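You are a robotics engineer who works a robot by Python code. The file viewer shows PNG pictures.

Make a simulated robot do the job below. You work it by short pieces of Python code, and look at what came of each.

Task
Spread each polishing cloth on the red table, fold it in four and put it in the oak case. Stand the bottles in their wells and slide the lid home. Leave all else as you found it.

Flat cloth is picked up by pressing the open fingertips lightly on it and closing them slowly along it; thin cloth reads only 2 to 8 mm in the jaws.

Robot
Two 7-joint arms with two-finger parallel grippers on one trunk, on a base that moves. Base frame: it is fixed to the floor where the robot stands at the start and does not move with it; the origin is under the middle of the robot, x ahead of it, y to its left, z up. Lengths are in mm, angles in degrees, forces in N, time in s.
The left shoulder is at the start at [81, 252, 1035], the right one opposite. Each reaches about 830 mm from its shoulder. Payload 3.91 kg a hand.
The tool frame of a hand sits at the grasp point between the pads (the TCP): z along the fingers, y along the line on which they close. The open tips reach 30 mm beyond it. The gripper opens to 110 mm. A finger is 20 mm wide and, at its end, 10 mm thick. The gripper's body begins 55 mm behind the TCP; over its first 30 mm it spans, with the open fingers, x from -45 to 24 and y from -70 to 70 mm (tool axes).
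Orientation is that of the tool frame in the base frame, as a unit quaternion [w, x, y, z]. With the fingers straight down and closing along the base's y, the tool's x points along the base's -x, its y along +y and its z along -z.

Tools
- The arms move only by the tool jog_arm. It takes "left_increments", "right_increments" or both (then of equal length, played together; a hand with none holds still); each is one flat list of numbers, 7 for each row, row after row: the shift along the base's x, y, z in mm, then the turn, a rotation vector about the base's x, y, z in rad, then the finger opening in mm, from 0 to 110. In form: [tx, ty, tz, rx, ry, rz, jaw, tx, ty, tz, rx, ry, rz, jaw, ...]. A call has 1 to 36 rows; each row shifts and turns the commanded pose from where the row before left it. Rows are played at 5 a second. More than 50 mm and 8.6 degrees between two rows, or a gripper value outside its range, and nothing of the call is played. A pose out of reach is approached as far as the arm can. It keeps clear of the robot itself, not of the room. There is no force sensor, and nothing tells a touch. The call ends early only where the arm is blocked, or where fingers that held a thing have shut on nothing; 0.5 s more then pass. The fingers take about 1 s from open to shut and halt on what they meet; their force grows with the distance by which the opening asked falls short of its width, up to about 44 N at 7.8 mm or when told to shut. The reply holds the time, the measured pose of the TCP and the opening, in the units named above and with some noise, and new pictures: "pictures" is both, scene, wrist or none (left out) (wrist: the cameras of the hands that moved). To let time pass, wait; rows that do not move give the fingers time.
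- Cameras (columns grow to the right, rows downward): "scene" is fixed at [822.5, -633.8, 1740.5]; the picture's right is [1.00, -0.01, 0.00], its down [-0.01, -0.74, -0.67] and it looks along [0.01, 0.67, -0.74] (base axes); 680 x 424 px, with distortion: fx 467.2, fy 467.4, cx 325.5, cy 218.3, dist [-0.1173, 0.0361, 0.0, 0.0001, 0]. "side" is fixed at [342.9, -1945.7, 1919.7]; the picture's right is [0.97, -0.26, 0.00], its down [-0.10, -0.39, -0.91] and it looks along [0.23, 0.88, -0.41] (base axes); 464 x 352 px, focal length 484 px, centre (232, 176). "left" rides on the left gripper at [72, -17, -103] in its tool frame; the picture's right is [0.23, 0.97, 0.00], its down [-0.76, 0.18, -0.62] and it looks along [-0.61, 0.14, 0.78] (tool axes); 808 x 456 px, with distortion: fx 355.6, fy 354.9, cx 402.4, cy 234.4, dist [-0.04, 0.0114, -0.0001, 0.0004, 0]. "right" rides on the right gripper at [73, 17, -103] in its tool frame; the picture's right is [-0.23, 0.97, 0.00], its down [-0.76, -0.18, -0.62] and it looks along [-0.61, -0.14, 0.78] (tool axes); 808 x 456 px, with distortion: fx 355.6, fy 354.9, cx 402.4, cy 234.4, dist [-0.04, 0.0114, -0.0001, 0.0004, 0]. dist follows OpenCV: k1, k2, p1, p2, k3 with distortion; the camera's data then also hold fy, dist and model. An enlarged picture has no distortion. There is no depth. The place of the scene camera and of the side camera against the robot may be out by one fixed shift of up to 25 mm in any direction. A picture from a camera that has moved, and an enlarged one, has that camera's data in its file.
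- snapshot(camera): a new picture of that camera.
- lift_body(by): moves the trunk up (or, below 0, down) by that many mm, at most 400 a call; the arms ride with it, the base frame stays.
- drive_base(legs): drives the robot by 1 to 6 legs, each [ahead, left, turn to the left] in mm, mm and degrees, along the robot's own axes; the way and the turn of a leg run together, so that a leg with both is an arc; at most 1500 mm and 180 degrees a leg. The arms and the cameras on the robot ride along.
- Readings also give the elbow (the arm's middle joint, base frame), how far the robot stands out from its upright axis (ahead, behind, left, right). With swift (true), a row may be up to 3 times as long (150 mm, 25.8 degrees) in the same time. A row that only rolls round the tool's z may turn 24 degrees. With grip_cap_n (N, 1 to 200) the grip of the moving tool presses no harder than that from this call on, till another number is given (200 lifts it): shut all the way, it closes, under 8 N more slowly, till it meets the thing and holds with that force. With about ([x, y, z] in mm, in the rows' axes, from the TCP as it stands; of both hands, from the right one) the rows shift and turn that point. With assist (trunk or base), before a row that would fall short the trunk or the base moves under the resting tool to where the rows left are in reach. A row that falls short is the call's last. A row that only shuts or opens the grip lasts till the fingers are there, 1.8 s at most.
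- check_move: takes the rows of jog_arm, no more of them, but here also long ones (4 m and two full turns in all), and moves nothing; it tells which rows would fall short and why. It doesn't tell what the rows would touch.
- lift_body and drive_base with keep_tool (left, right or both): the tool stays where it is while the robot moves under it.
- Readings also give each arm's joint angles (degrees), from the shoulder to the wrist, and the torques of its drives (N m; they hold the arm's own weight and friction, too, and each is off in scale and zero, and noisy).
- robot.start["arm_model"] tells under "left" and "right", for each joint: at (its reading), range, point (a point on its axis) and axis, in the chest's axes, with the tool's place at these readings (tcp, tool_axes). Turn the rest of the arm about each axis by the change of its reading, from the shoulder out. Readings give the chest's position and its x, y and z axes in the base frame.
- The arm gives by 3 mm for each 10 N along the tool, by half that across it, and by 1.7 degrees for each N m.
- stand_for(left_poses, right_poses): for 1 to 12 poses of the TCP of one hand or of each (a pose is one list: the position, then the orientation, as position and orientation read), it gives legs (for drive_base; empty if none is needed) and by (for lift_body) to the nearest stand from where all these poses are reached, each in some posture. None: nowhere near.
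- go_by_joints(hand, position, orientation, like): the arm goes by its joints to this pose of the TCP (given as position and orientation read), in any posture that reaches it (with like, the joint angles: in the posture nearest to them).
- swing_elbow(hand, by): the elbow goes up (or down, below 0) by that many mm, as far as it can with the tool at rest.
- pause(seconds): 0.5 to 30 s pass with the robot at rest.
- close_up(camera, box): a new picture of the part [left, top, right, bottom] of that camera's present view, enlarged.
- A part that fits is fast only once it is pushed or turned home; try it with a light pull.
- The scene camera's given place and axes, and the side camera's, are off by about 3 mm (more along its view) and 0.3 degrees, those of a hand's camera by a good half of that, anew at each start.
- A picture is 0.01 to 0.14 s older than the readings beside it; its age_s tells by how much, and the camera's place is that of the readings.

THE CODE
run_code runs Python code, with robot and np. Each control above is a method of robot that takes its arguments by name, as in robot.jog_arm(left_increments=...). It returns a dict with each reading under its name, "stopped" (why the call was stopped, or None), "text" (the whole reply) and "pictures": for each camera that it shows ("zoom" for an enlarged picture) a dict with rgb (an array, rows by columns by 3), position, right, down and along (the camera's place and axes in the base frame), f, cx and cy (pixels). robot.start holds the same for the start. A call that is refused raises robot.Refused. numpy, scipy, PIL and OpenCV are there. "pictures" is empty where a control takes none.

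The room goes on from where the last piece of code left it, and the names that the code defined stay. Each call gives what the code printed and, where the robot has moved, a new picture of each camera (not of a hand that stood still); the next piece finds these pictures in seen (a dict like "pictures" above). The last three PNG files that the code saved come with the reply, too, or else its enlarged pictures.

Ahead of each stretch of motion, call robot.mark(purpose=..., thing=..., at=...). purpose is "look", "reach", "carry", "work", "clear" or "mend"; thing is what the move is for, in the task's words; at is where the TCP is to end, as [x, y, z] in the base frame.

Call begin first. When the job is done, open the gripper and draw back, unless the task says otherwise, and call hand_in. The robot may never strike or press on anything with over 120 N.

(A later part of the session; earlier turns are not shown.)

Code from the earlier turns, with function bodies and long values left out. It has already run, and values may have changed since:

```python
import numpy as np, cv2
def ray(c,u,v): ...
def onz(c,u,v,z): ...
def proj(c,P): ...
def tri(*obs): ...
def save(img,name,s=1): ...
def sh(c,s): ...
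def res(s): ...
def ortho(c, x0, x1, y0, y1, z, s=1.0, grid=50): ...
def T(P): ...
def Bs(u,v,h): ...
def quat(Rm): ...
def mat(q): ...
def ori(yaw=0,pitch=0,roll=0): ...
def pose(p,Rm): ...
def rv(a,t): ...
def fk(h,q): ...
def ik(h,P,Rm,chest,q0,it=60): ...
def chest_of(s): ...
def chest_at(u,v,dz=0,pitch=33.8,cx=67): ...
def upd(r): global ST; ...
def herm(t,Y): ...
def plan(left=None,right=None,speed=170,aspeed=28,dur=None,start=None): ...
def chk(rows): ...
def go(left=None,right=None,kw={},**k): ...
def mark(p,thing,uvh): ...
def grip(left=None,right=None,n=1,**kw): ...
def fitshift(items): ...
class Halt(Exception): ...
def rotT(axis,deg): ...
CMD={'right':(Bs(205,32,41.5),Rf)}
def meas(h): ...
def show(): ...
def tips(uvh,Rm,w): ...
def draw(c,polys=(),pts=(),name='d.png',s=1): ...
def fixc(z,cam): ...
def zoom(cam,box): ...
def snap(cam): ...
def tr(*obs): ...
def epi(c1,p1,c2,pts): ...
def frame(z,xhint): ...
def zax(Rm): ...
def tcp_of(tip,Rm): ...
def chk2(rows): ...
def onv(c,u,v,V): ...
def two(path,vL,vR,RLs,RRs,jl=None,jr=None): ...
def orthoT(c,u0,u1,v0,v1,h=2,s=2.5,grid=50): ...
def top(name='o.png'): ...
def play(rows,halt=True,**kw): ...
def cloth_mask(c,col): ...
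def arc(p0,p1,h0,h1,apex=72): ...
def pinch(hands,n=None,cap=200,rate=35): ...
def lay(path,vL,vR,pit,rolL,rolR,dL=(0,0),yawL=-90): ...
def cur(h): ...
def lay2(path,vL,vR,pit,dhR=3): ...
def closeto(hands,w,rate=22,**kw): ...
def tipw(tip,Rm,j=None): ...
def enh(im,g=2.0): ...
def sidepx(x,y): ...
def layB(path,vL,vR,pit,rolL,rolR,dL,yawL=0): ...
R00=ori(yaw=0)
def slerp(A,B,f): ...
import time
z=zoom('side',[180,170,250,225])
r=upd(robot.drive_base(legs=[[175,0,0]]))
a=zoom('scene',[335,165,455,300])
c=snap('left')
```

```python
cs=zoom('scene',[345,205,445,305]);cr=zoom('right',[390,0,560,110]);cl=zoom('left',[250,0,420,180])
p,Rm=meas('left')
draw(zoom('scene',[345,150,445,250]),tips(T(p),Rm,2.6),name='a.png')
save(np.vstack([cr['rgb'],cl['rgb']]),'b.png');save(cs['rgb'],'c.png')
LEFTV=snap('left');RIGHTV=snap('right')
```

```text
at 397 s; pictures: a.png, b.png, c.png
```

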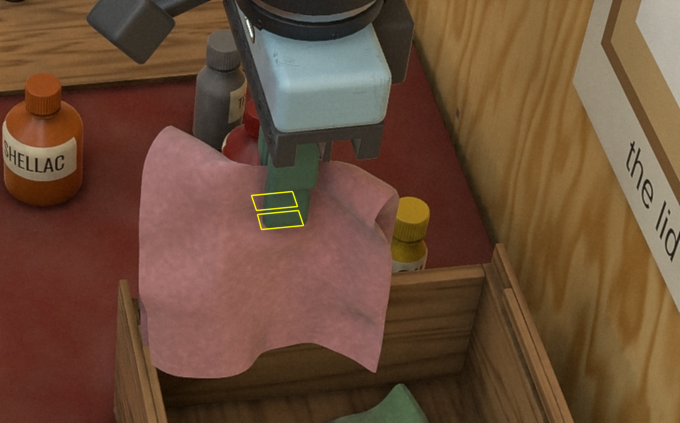

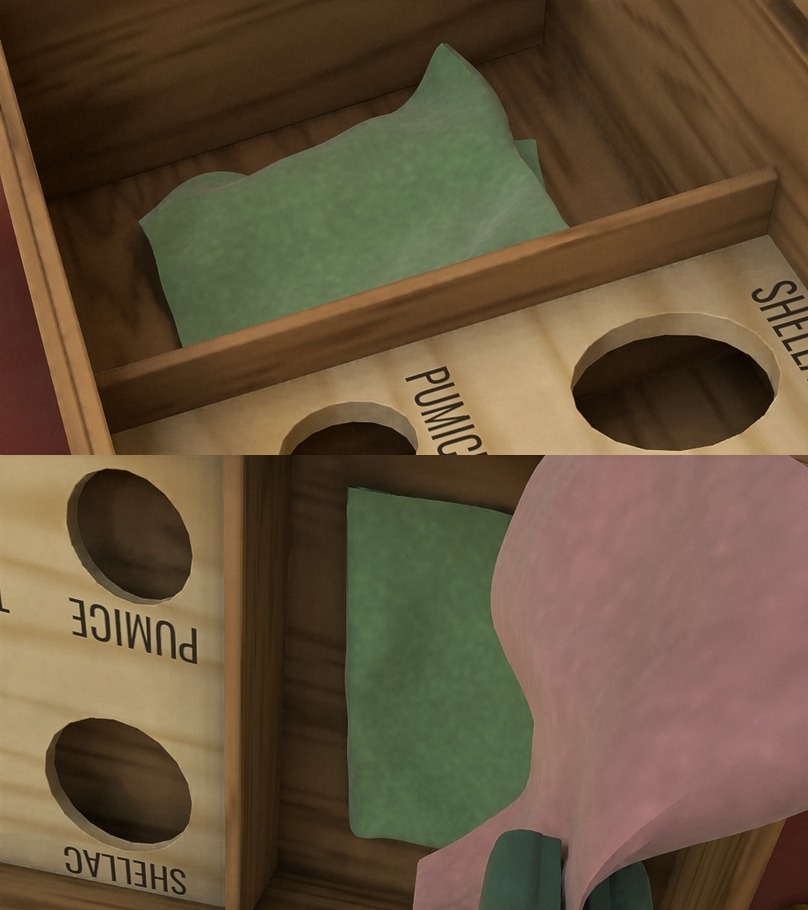

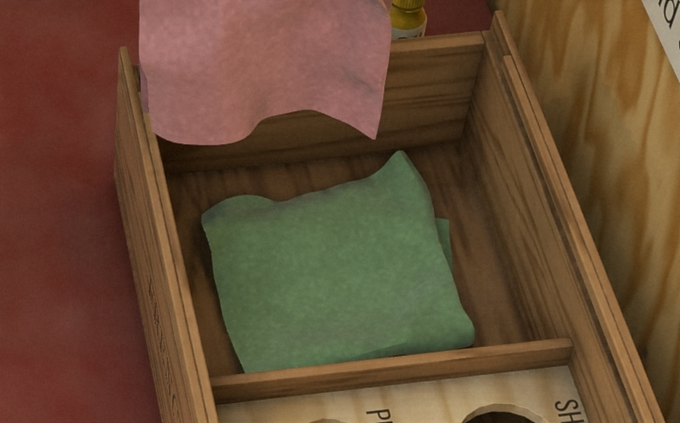

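```python
tr((cs,400,151),(cr,444,43));tr((cs,201,217),(cr,139,221));tr((cs,473,343),(cl,353,378));tr((cs,240,197),(cr,215,172))
def casepath(u,v0,dh):
    return [tipw((u-2,v0-3,235),ori(yaw=0)),tipw((u,v0,122+dh),ori(yaw=0)),tipw((u,v0-20,92+dh),ori(yaw=0,roll=5)),tipw((u,v0-53,58+dh),ori(yaw=0,roll=14)),tipw((u,v0-82,27+dh),ori(yaw=0,roll=20))]
rows=plan(left=casepath(446,426,14),speed=[110,110,70,70,60]);print(chk2(rows))
```

```text
[496.5 433.5  49.9] [0.4, 0.4]
[376.6 412.1  35.8] [0.4, 0.4]
[510.5 315.6  25.1] [0.5, 0.5]
[404.8 423.6  36.3] [3.8, 3.8]
18 every row is in reach
True
at 397 s; pictures: scene, side
```

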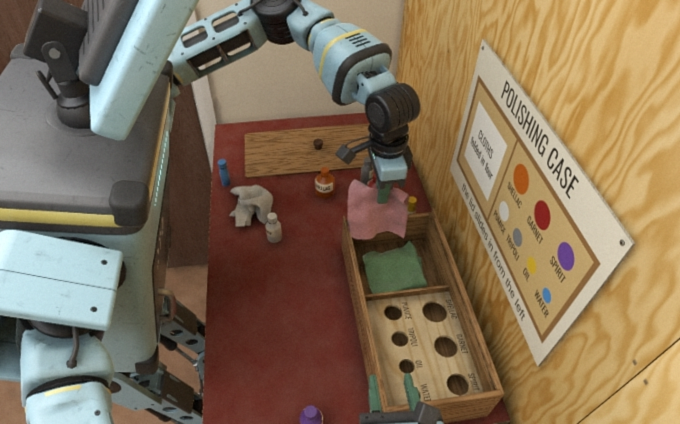

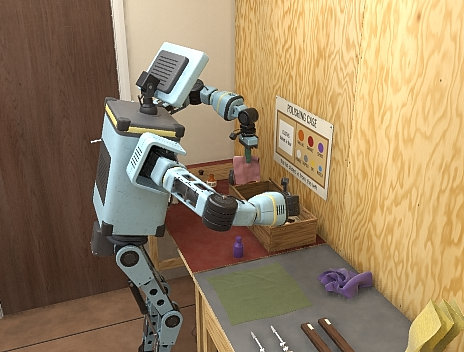

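```python
mark('carry','pink polishing cloth: into the case',(446,338,72))
def casepath(u,dh):
    return [tipw((u-2,436,235),ori(yaw=0)),tipw((u,438,152+dh),ori(yaw=0)),tipw((u,422,128+dh),ori(yaw=0,roll=3)),tipw((u,398,100+dh),ori(yaw=0,roll=8)),tipw((u,370,68+dh),ori(yaw=0,roll=15)),tipw((u,348,42+dh),ori(yaw=0,roll=20))]
rows=plan(left=casepath(446,2),speed=[110,110,70,70,70,60])
if chk2(rows): play(rows)
show()
a=zoom('scene',[335,185,455,305]);save(a['rgb'],'a.png',1.5)
c=snap('left'); save(c['rgb'],'b.png')
c=zoom('right',[380,0,600,130]); save(c['rgb'],'c.png')
```

```text
19 every row is in reach
left uvh [447.1 337.8  72.3] err [1.1 0.1 0.1] z [0.0, 0.34, -0.94] y [0.0, 0.94, 0.34] w 2.6 q [  92.  -14. -120.   33.   94.  -81.   50.] elb [226.5 456.6 365.9] tq [19.9 -1.7  4.4 -3.2 -0.2 -0.4 -0.1]
right uvh [332.3  -0.2 249.9] err  z [0.1, 0.92, -0.38] y [0.99, -0.11, -0.0] w 42.4 q [ 76.  74. -76.  96. -28.  60. -92.] elb [  24.3 -255.5  392.9] tq [12.   6.2  8.8  2.   0.8  0.1 -0.1]
t 401.1 base [452.1, -114.0, 6.8] chest [-101.3  309.3  446.6] [0.97, 0.11, -0.23]
at 401 s; pictures: scene, left, side, a.png, b.png, c.png
```

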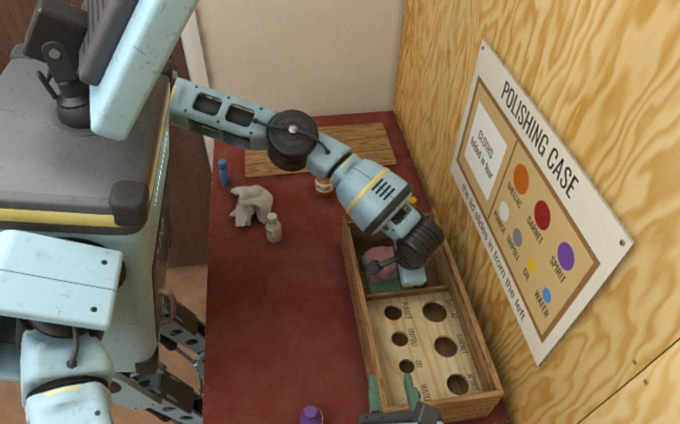

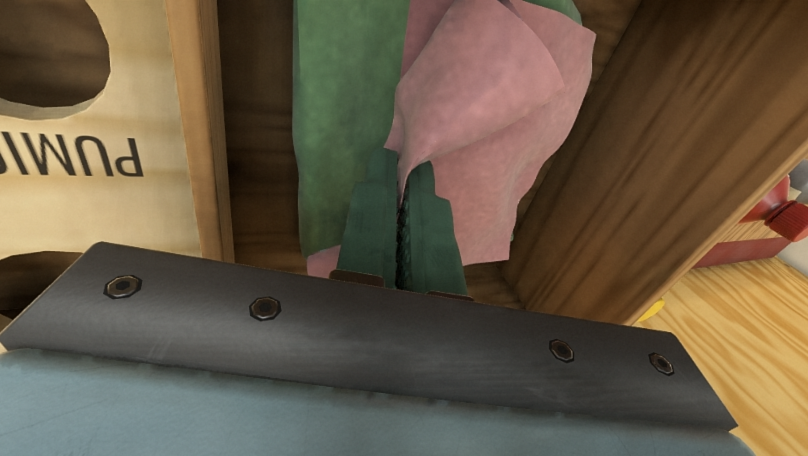

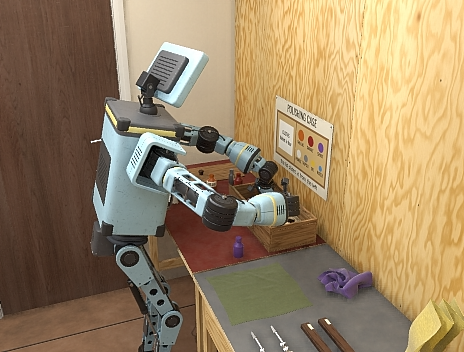

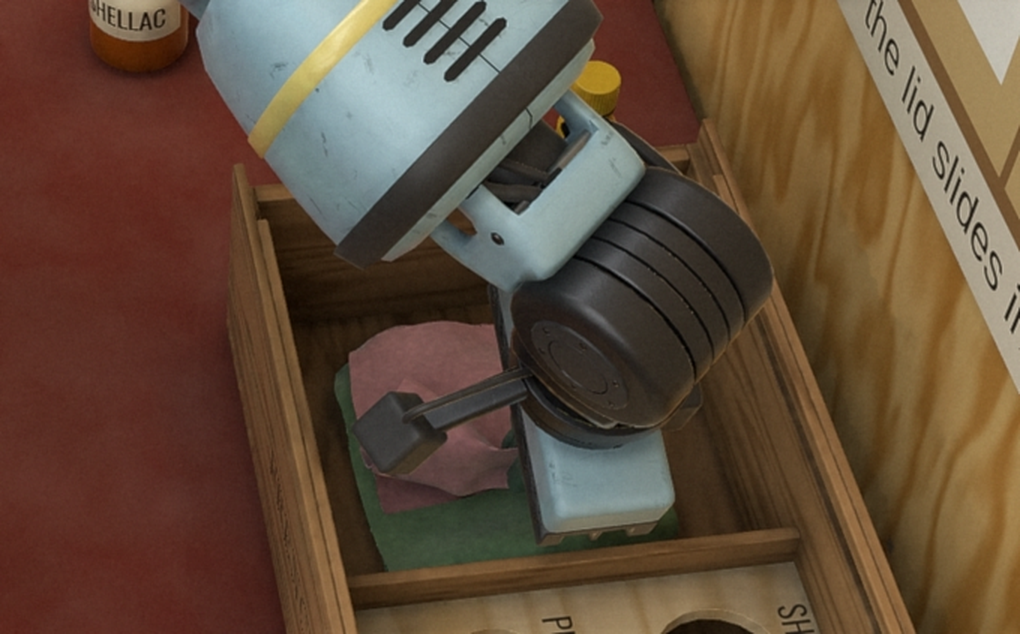

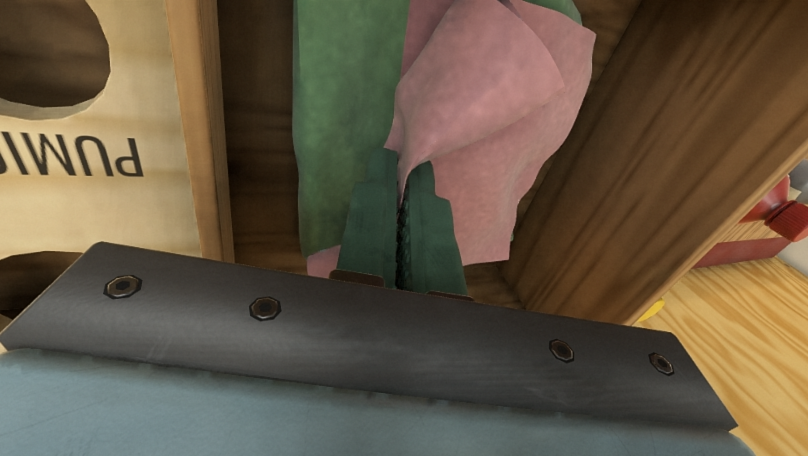

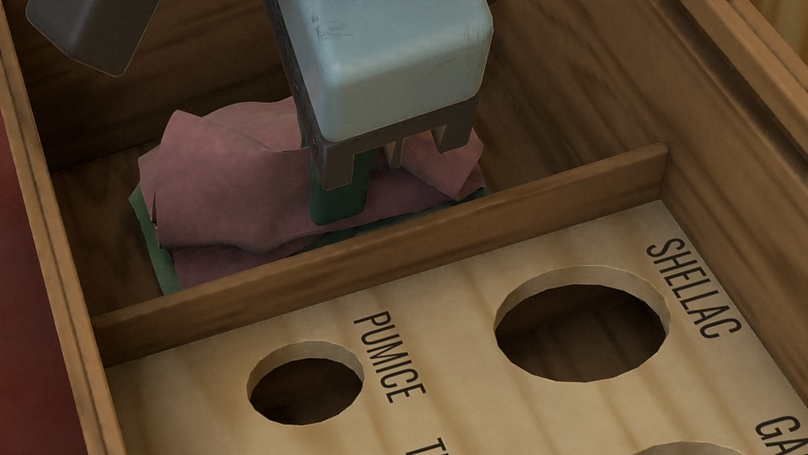

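```python
cs=zoom('scene',[355,240,405,290]);save(cs['rgb'],'a.png',1.8)
cr=zoom('right',[405,20,505,90]); save(cr['rgb'],'b.png',1.5)
cl=zoom('left',[290,0,620,280]); save(cl['rgb'],'c.png',1.5)
```

```text
at 401 s; pictures: a.png, b.png, c.png
```

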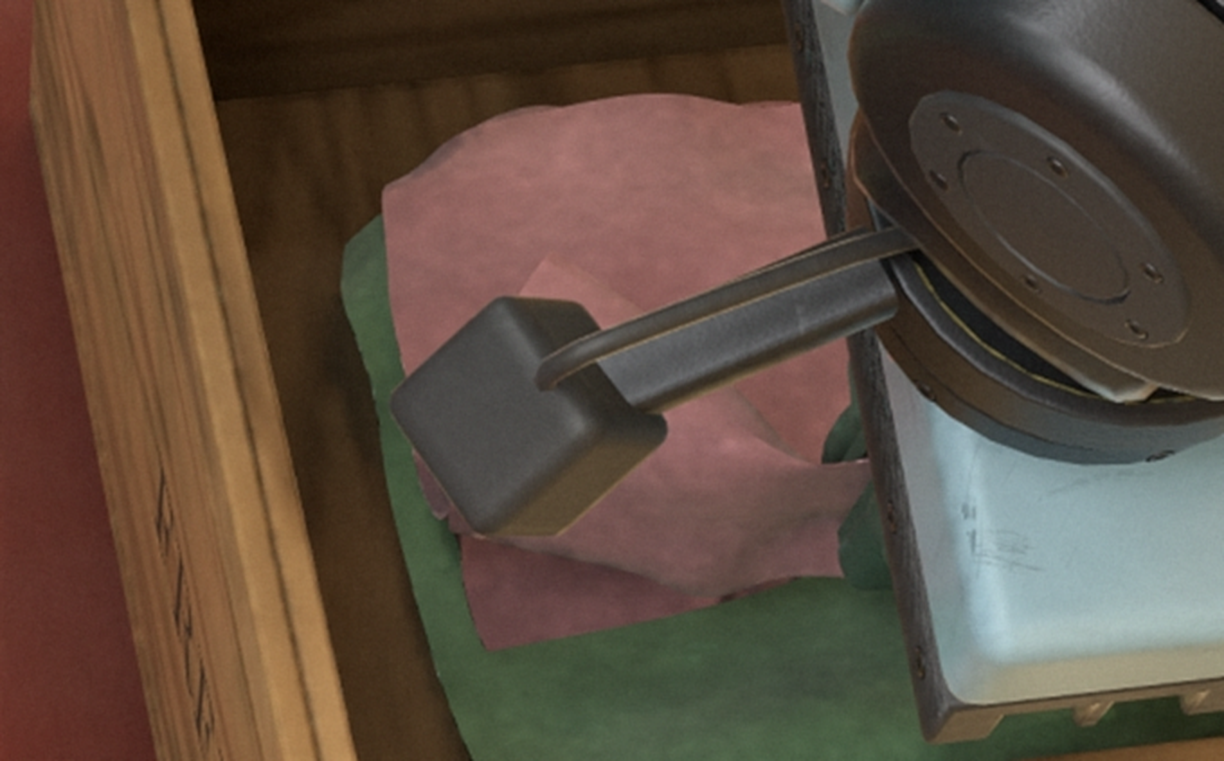

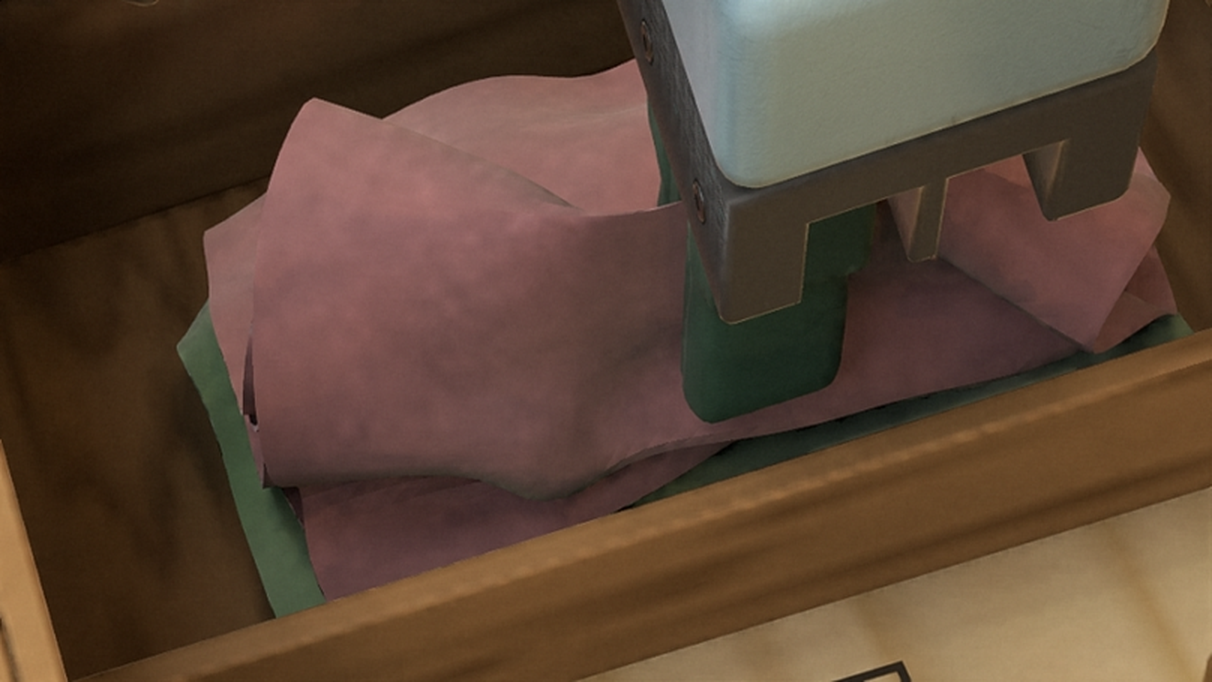

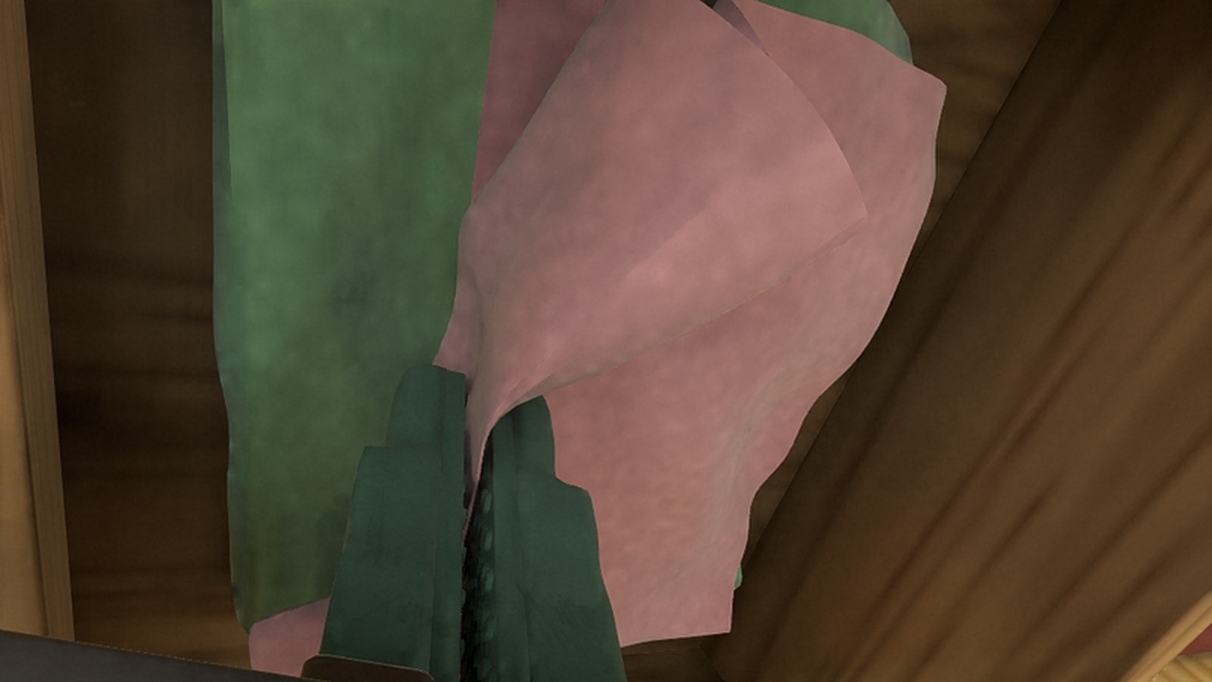

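```python
mark('mend','pink polishing cloth: lower half tucked under',(432,512,262))
rows=plan(left=[tipw((446,372,95),ori(yaw=0,roll=12)),tipw((444,400,190),ori(yaw=0,roll=3)),tipw((438,455,232),ori(yaw=0)),tipw((432,512,232),ori(yaw=0))],speed=[80,110,110,100])
if chk2(rows): play(rows)
show()
time.sleep(0.8)
cs=zoom('scene',[335,130,455,250]);save(cs['rgb'],'a.png',1.5)
cl=snap('left'); save(cl['rgb'],'b.png')
cd=zoom('side',[225,140,285,195]); save(cd['rgb'],'c.png',2)
```

```text
15 every row is in reach
left uvh [432.4 512.  261.1] err [ 0.4 -0.  -0.9] z [-0.0, 0.0, -1.0] y [0.0, 1.0, 0.0] w 2.6 q [ 116.   33. -108.   84.  102.  -81.   48.] elb [208.8 718.6 495.8] tq [19.1 -1.2  8.7 -2.6 -0.1 -0.2 -0.1]
right uvh [332.2  -0.1 249.8] err  z [0.1, 0.92, -0.38] y [0.99, -0.11, -0.0] w 42.4 q [ 76.  74. -76.  96. -28.  60. -92.] elb [  24.6 -255.6  392.3] tq [11.9  6.3  9.2  2.3  0.7  0.1 -0.1]
t 404.4 base [452.1, -114.0, 6.8] chest [-101.1  309.6  446.3] [0.97, 0.11, -0.24]
at 405 s; pictures: scene, left, side, a.png, b.png, c.png
```

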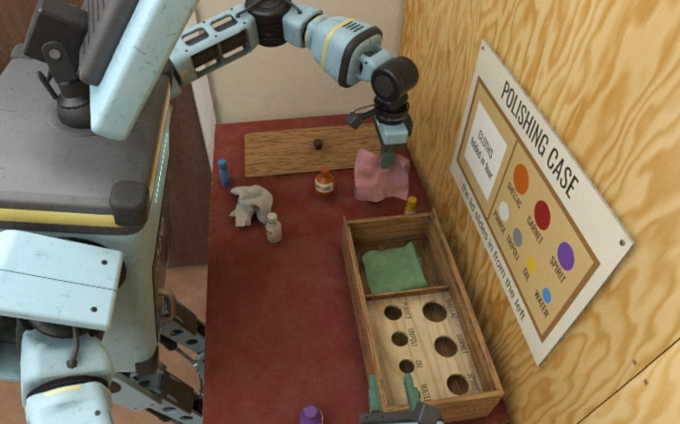

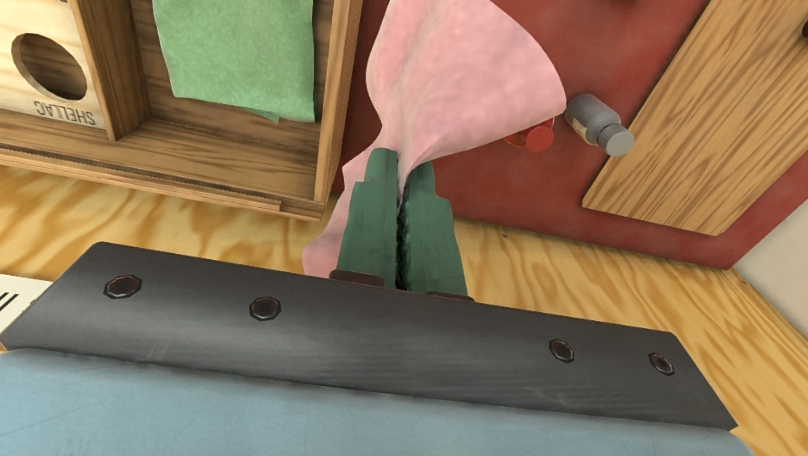

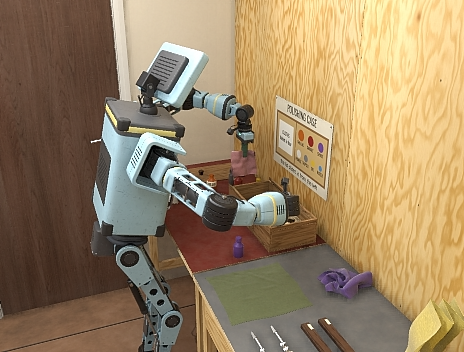

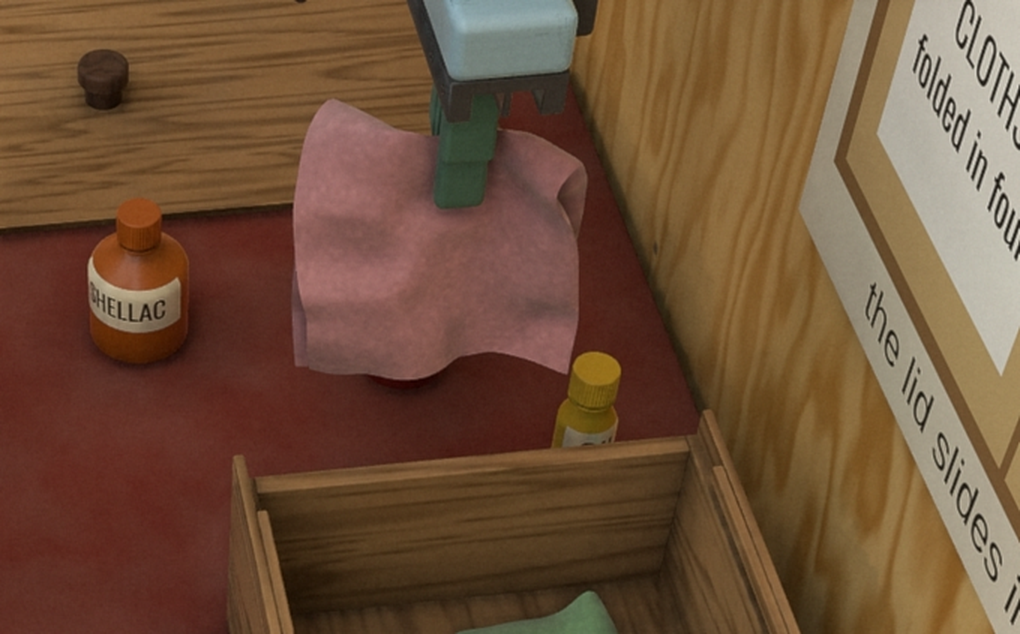

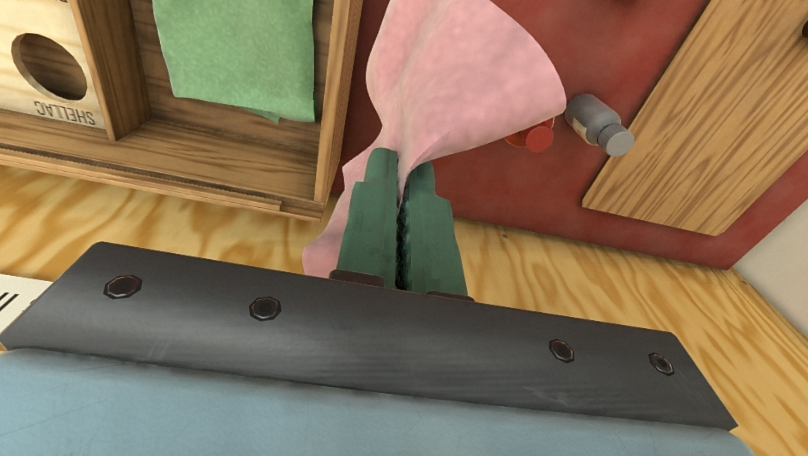

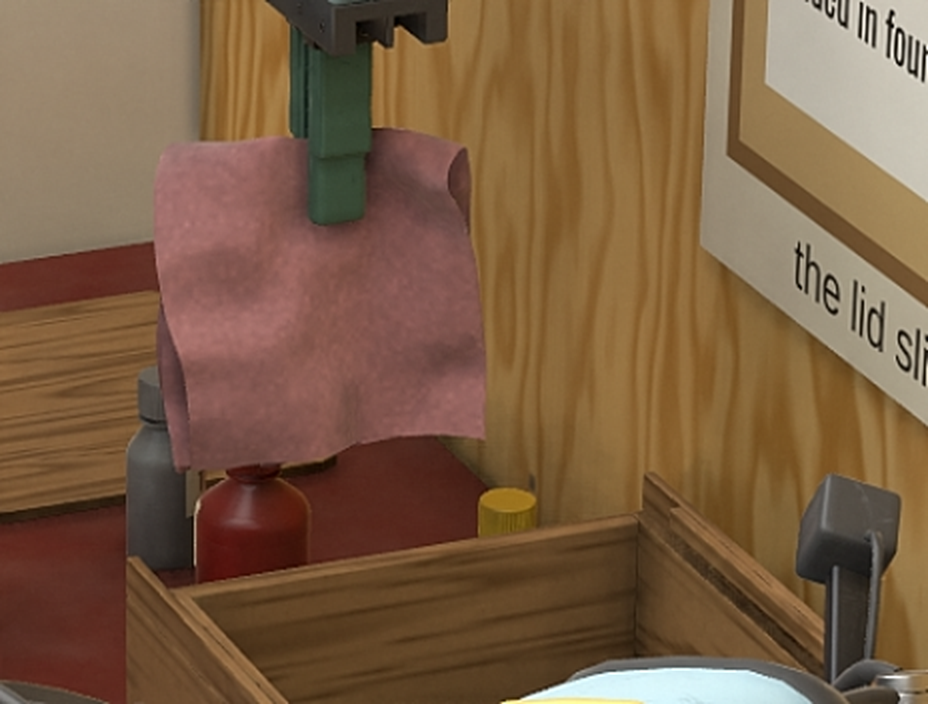

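```python
tr((cs,308/1.5,366/1.5),(cd,190/2,470/2));tr((cs,570/1.5,373/1.5),(cd,486/2,439/2));tr((cs,570/1.5,373/1.5),(cl,342,167))
tr((cs,596/1.5,366/1.5),(cd,507/2,497/2))
```

```text
[375.3 508.9 134.9] [0.3, 0.3]
[489.9 486.2 138.3] [0.9, 0.9]
[487.8 482.8 140.1] [2.2, 2.2]
[522.8 537.   87. ] [0.5, 0.5]
at 405 s; pictures: none, as the robot has not moved
```

```python
mark('carry','pink polishing cloth: into the case',(446,338,72))
def wallpath(dh,u=446):
    return [tipw((430,520,168),ori(yaw=0)),tipw((434,482,162),ori(yaw=0,roll=4)),tipw((442,440,152),ori(yaw=0,roll=10)),tipw((u,402,126),ori(yaw=0,roll=16)),tipw((u,383,93+dh*0.4),ori(yaw=0,roll=19)),tipw((u,367,63+dh*0.8),ori(yaw=0,roll=20)),tipw((u,346,44+dh),ori(yaw=0,roll=20))]
rows=plan(left=wallpath(0),speed=[90,70,80,80,70,60,50])
if chk2(rows): play(rows)
show()
a=zoom('scene',[335,185,455,305]);save(a['rgb'],'a.png',1.5)
c=snap('left'); save(c['rgb'],'b.png')
c=zoom('right',[380,0,600,130]); save(c['rgb'],'c.png')
```

```text
22 every row is in reach
left uvh [447.2 336.   71.8] err [ 1.2  0.3 -0.4] z [0.0, 0.34, -0.94] y [-0.0, 0.94, 0.34] w 2.6 q [  91.  -14. -117.   32.   90.  -82.   50.] elb [225.5 455.6 360.9] tq [19.2 -2.5  4.4 -3.6 -0.3 -0.4 -0.1]
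right uvh [332.3  -0.2 250. ] err  z [0.1, 0.92, -0.38] y [0.99, -0.11, -0.0] w 42.4 q [ 76.  74. -76.  96. -28.  60. -92.] elb [  24.6 -255.6  392.3] tq [11.3  6.1  9.1  1.9  0.8  0.1 -0.1]
t 409.9 base [452.1, -114.0, 6.8] chest [-101.2  309.4  446.3] [0.97, 0.11, -0.23]
at 410 s; pictures: scene, left, side, a.png, b.png, c.png
```

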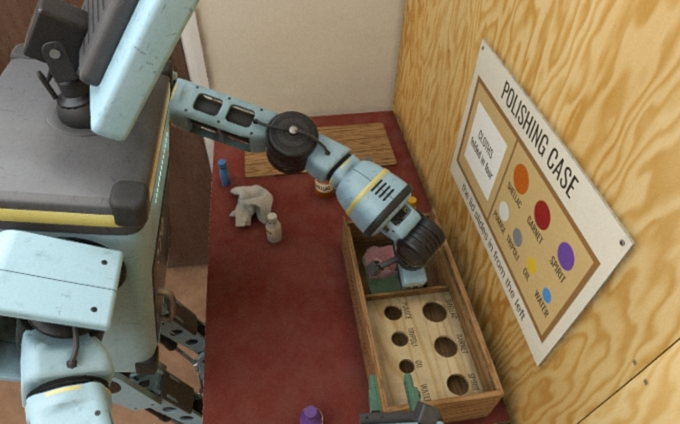

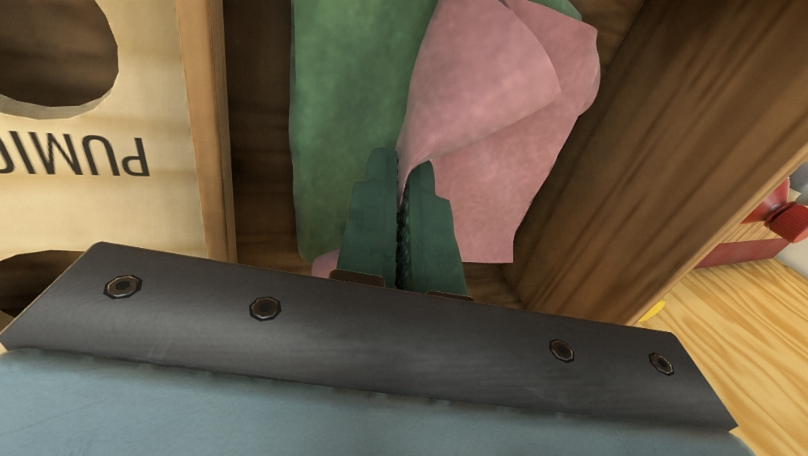

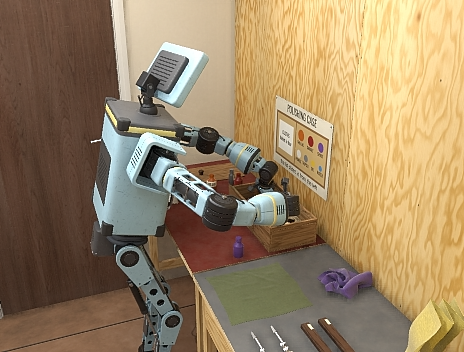

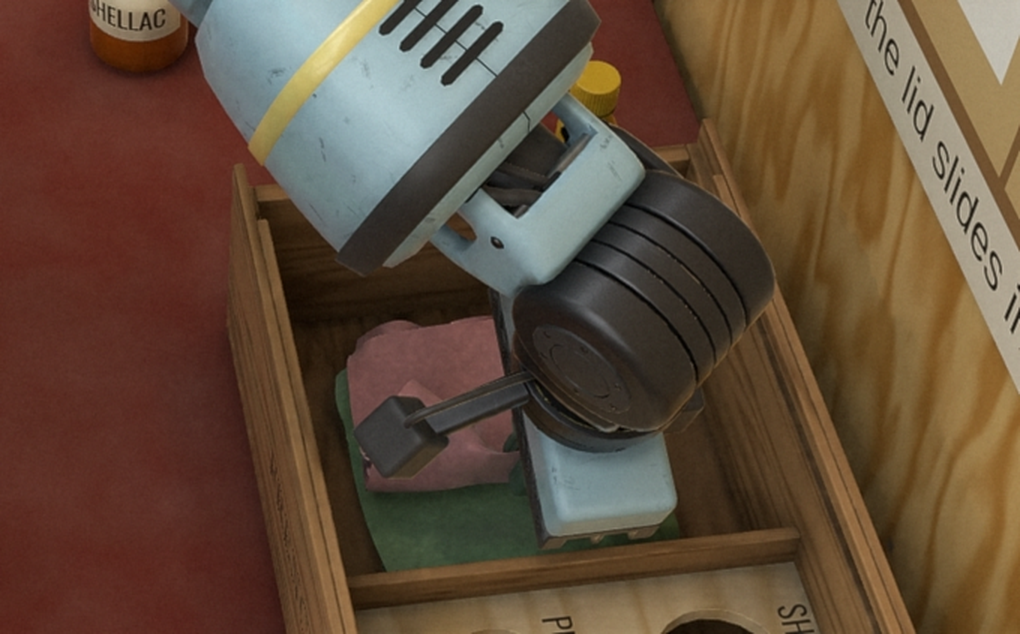

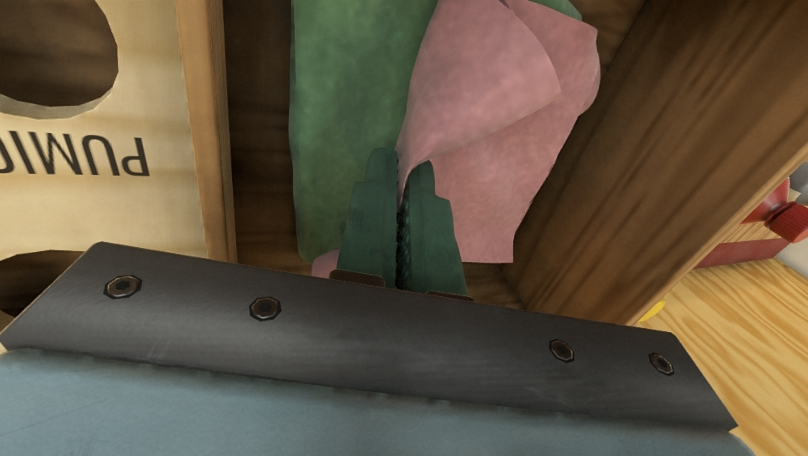

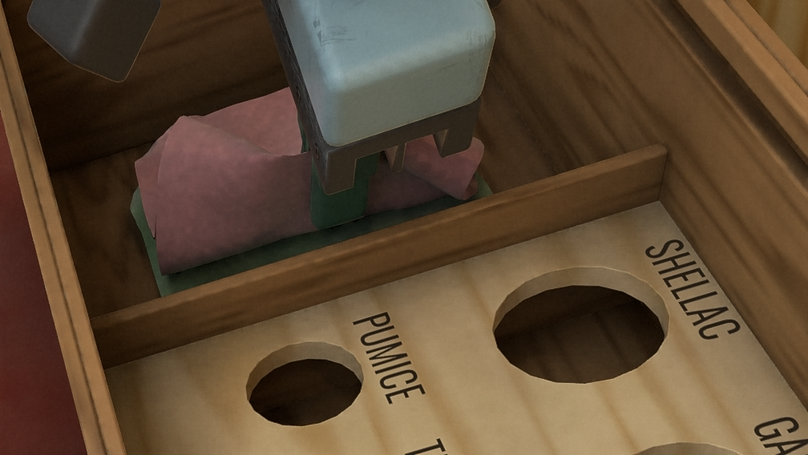

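```python
mark('clear','pink polishing cloth',(446,305,105))
rows=plan(left=[tipw((446,341,45),ori(yaw=0,roll=28),0),tipw((446,334,52),ori(yaw=0,roll=28),26),tipw((446,320,80),ori(yaw=0,roll=24),32)],speed=40,dur=[0.5,0.8,0.6])
if chk2(rows): play(rows)
show()
a=zoom('scene',[335,185,455,305]);save(a['rgb'],'a.png',1.5)
c=snap('left'); save(c['rgb'],'b.png')
c=zoom('right',[380,0,600,130]); save(c['rgb'],'c.png')
```

```text
11 left hand would fall short: row 2 (row 2: the arm would meet the robot's body; short by 4.0 mm and 4.0 degrees; the last pose is in reach with the trunk moved by -100.0 mm; with assist the robot looks for a place from which the rows are in reach)
left uvh [447.2 336.   71.8] err [ 1.2  0.3 -0.4] z [0.0, 0.34, -0.94] y [-0.0, 0.94, 0.34] w 2.6 q [  91.  -14. -117.   32.   90.  -82.   50.] elb [225.5 455.6 360.9] tq [19.2 -2.5  4.4 -3.6 -0.3 -0.4 -0.1]
right uvh [332.3  -0.2 250. ] err  z [0.1, 0.92, -0.38] y [0.99, -0.11, -0.0] w 42.4 q [ 76.  74. -76.  96. -28.  60. -92.] elb [  24.6 -255.6  392.3] tq [11.3  6.1  9.1  1.9  0.8  0.1 -0.1]
t 409.9 base [452.1, -114.0, 6.8] chest [-101.2  309.4  446.3] [0.97, 0.11, -0.23]
at 410 s; pictures: scene, side, a.png, b.png, c.png
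```

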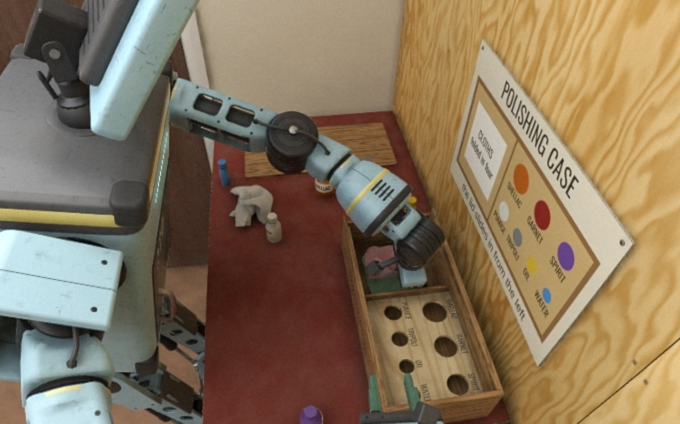

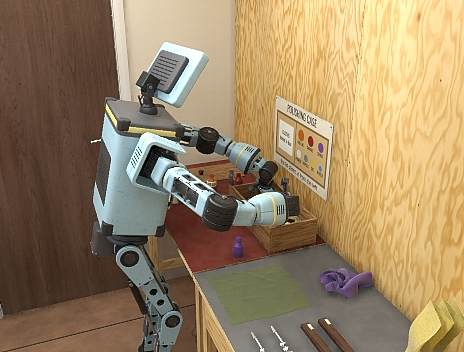

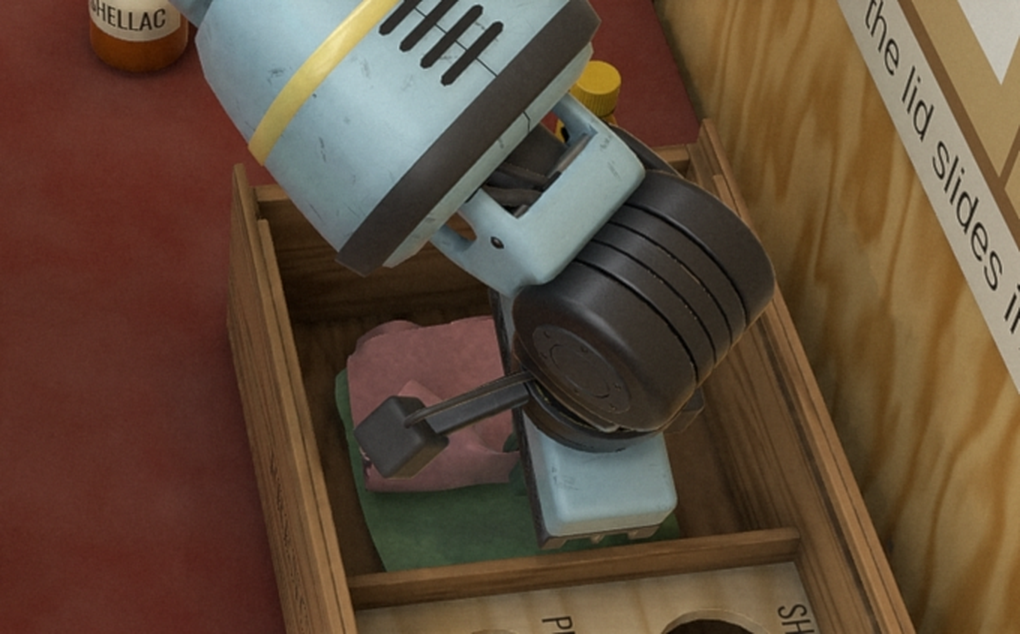

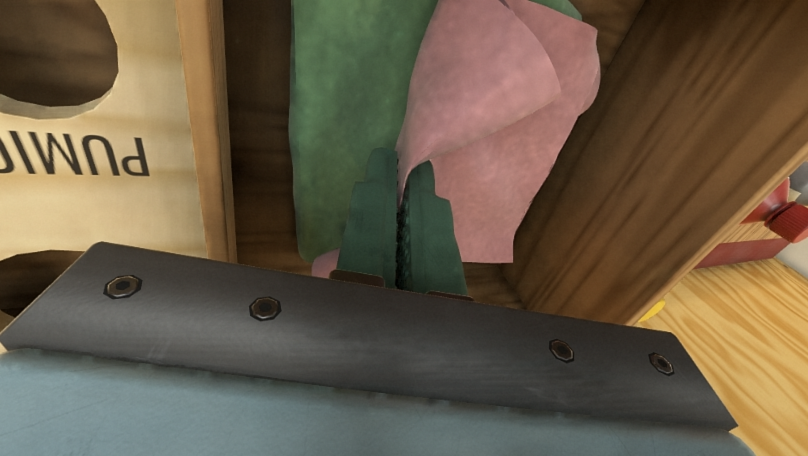

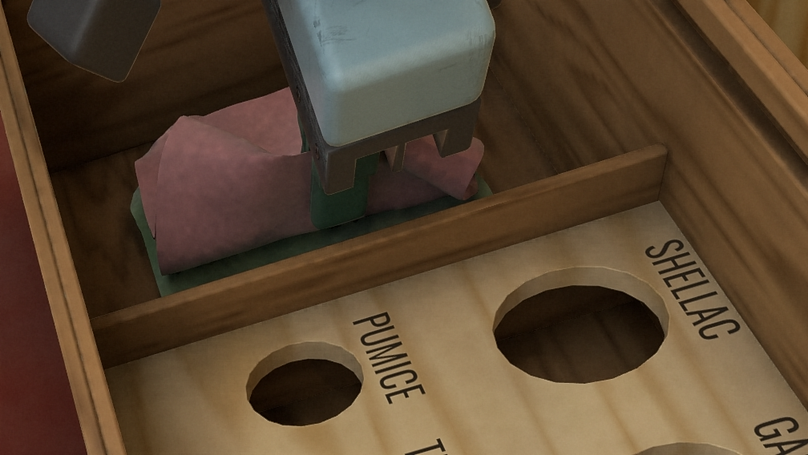

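```python
rows=plan(left=[tipw((446,333,48),ori(yaw=0,roll=18),24),tipw((446,320,62),ori(yaw=0,roll=14),26),tipw((446,312,88),ori(yaw=0,roll=11),28)],speed=40,dur=[0.8,0.6,0.6])
if chk2(rows): play(rows)
show()
a=zoom('scene',[335,185,455,305]);save(a['rgb'],'a.png',1.5)
c=snap('left'); save(c['rgb'],'b.png')
c=zoom('right',[380,0,600,130]); save(c['rgb'],'c.png')
```

```text
11 every row is in reach
left uvh [447.2 306.1 117. ] err [ 1.2 -0.2 -0.4] z [-0.0, 0.19, -0.98] y [0.0, 0.98, 0.19] w 28.6 q [  98.  -10. -113.   42.   96.  -80.   52.] elb [239.1 477.2 396. ] tq [19.4 -1.   5.8 -3.  -0.  -0.4 -0.1]
right uvh [332.3  -0.2 249.8] err  z [0.1, 0.92, -0.38] y [0.99, -0.11, -0.0] w 42.4 q [ 76.  74. -76.  96. -28.  60. -92.] elb [  24.5 -255.5  393. ] tq [11.7  6.3  9.   1.9  0.8  0.1 -0.1]
t 412.4 base [452.1, -114.0, 6.8] chest [-101.5  309.3  446.6] [0.97, 0.11, -0.23]
at 412 s; pictures: scene, left, side, a.png, b.png, c.png
```

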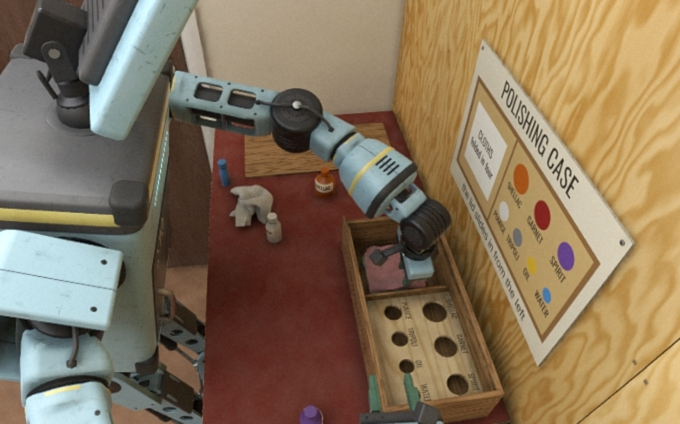

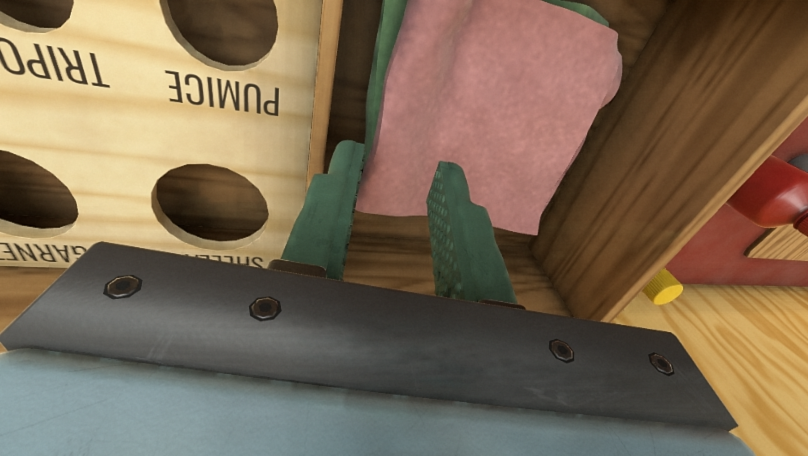

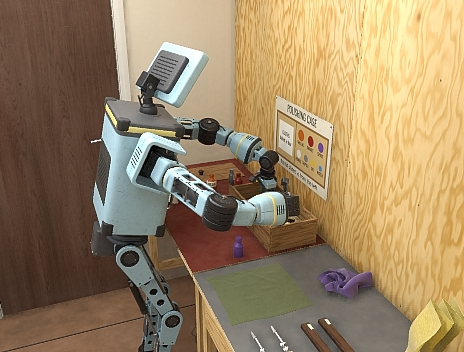

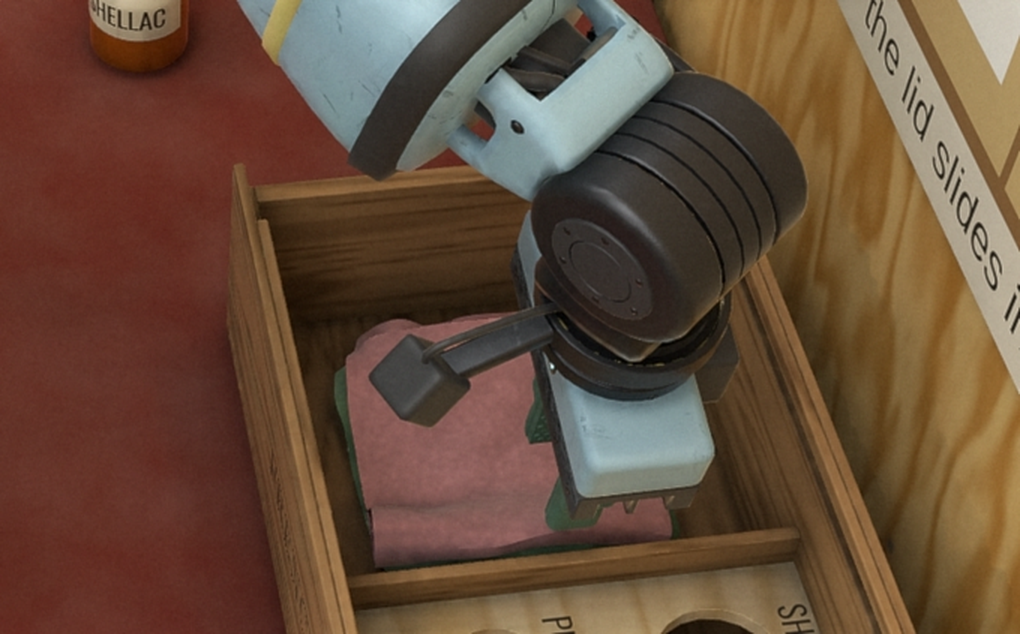

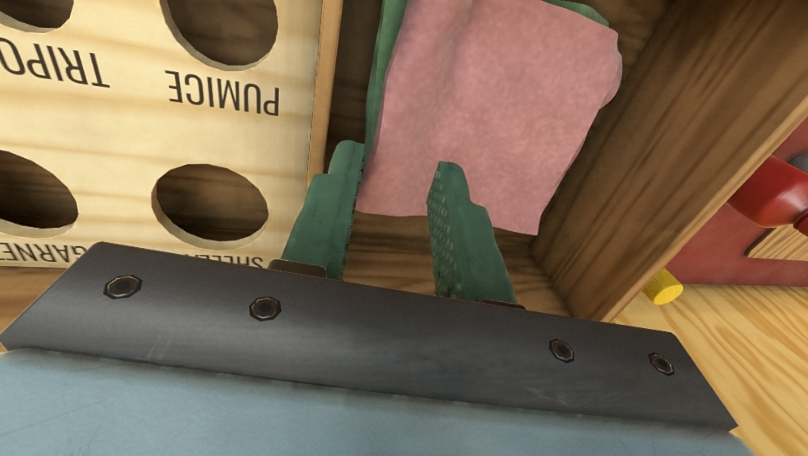

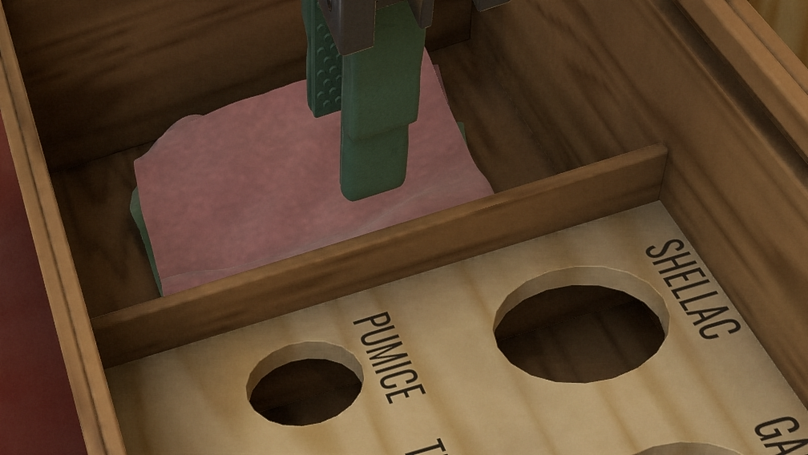

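```python
cs=zoom('scene',[215,170,295,245]);save(cs['rgb'],'a.png',1.8)
cr=zoom('right',[205,0,305,80]);save(cr['rgb'],'b.png',1.3)
save(orthoT(cs,20,200,510,770,5,4),'c.png')
```

```text
at 412 s; pictures: a.png, b.png, c.png
```

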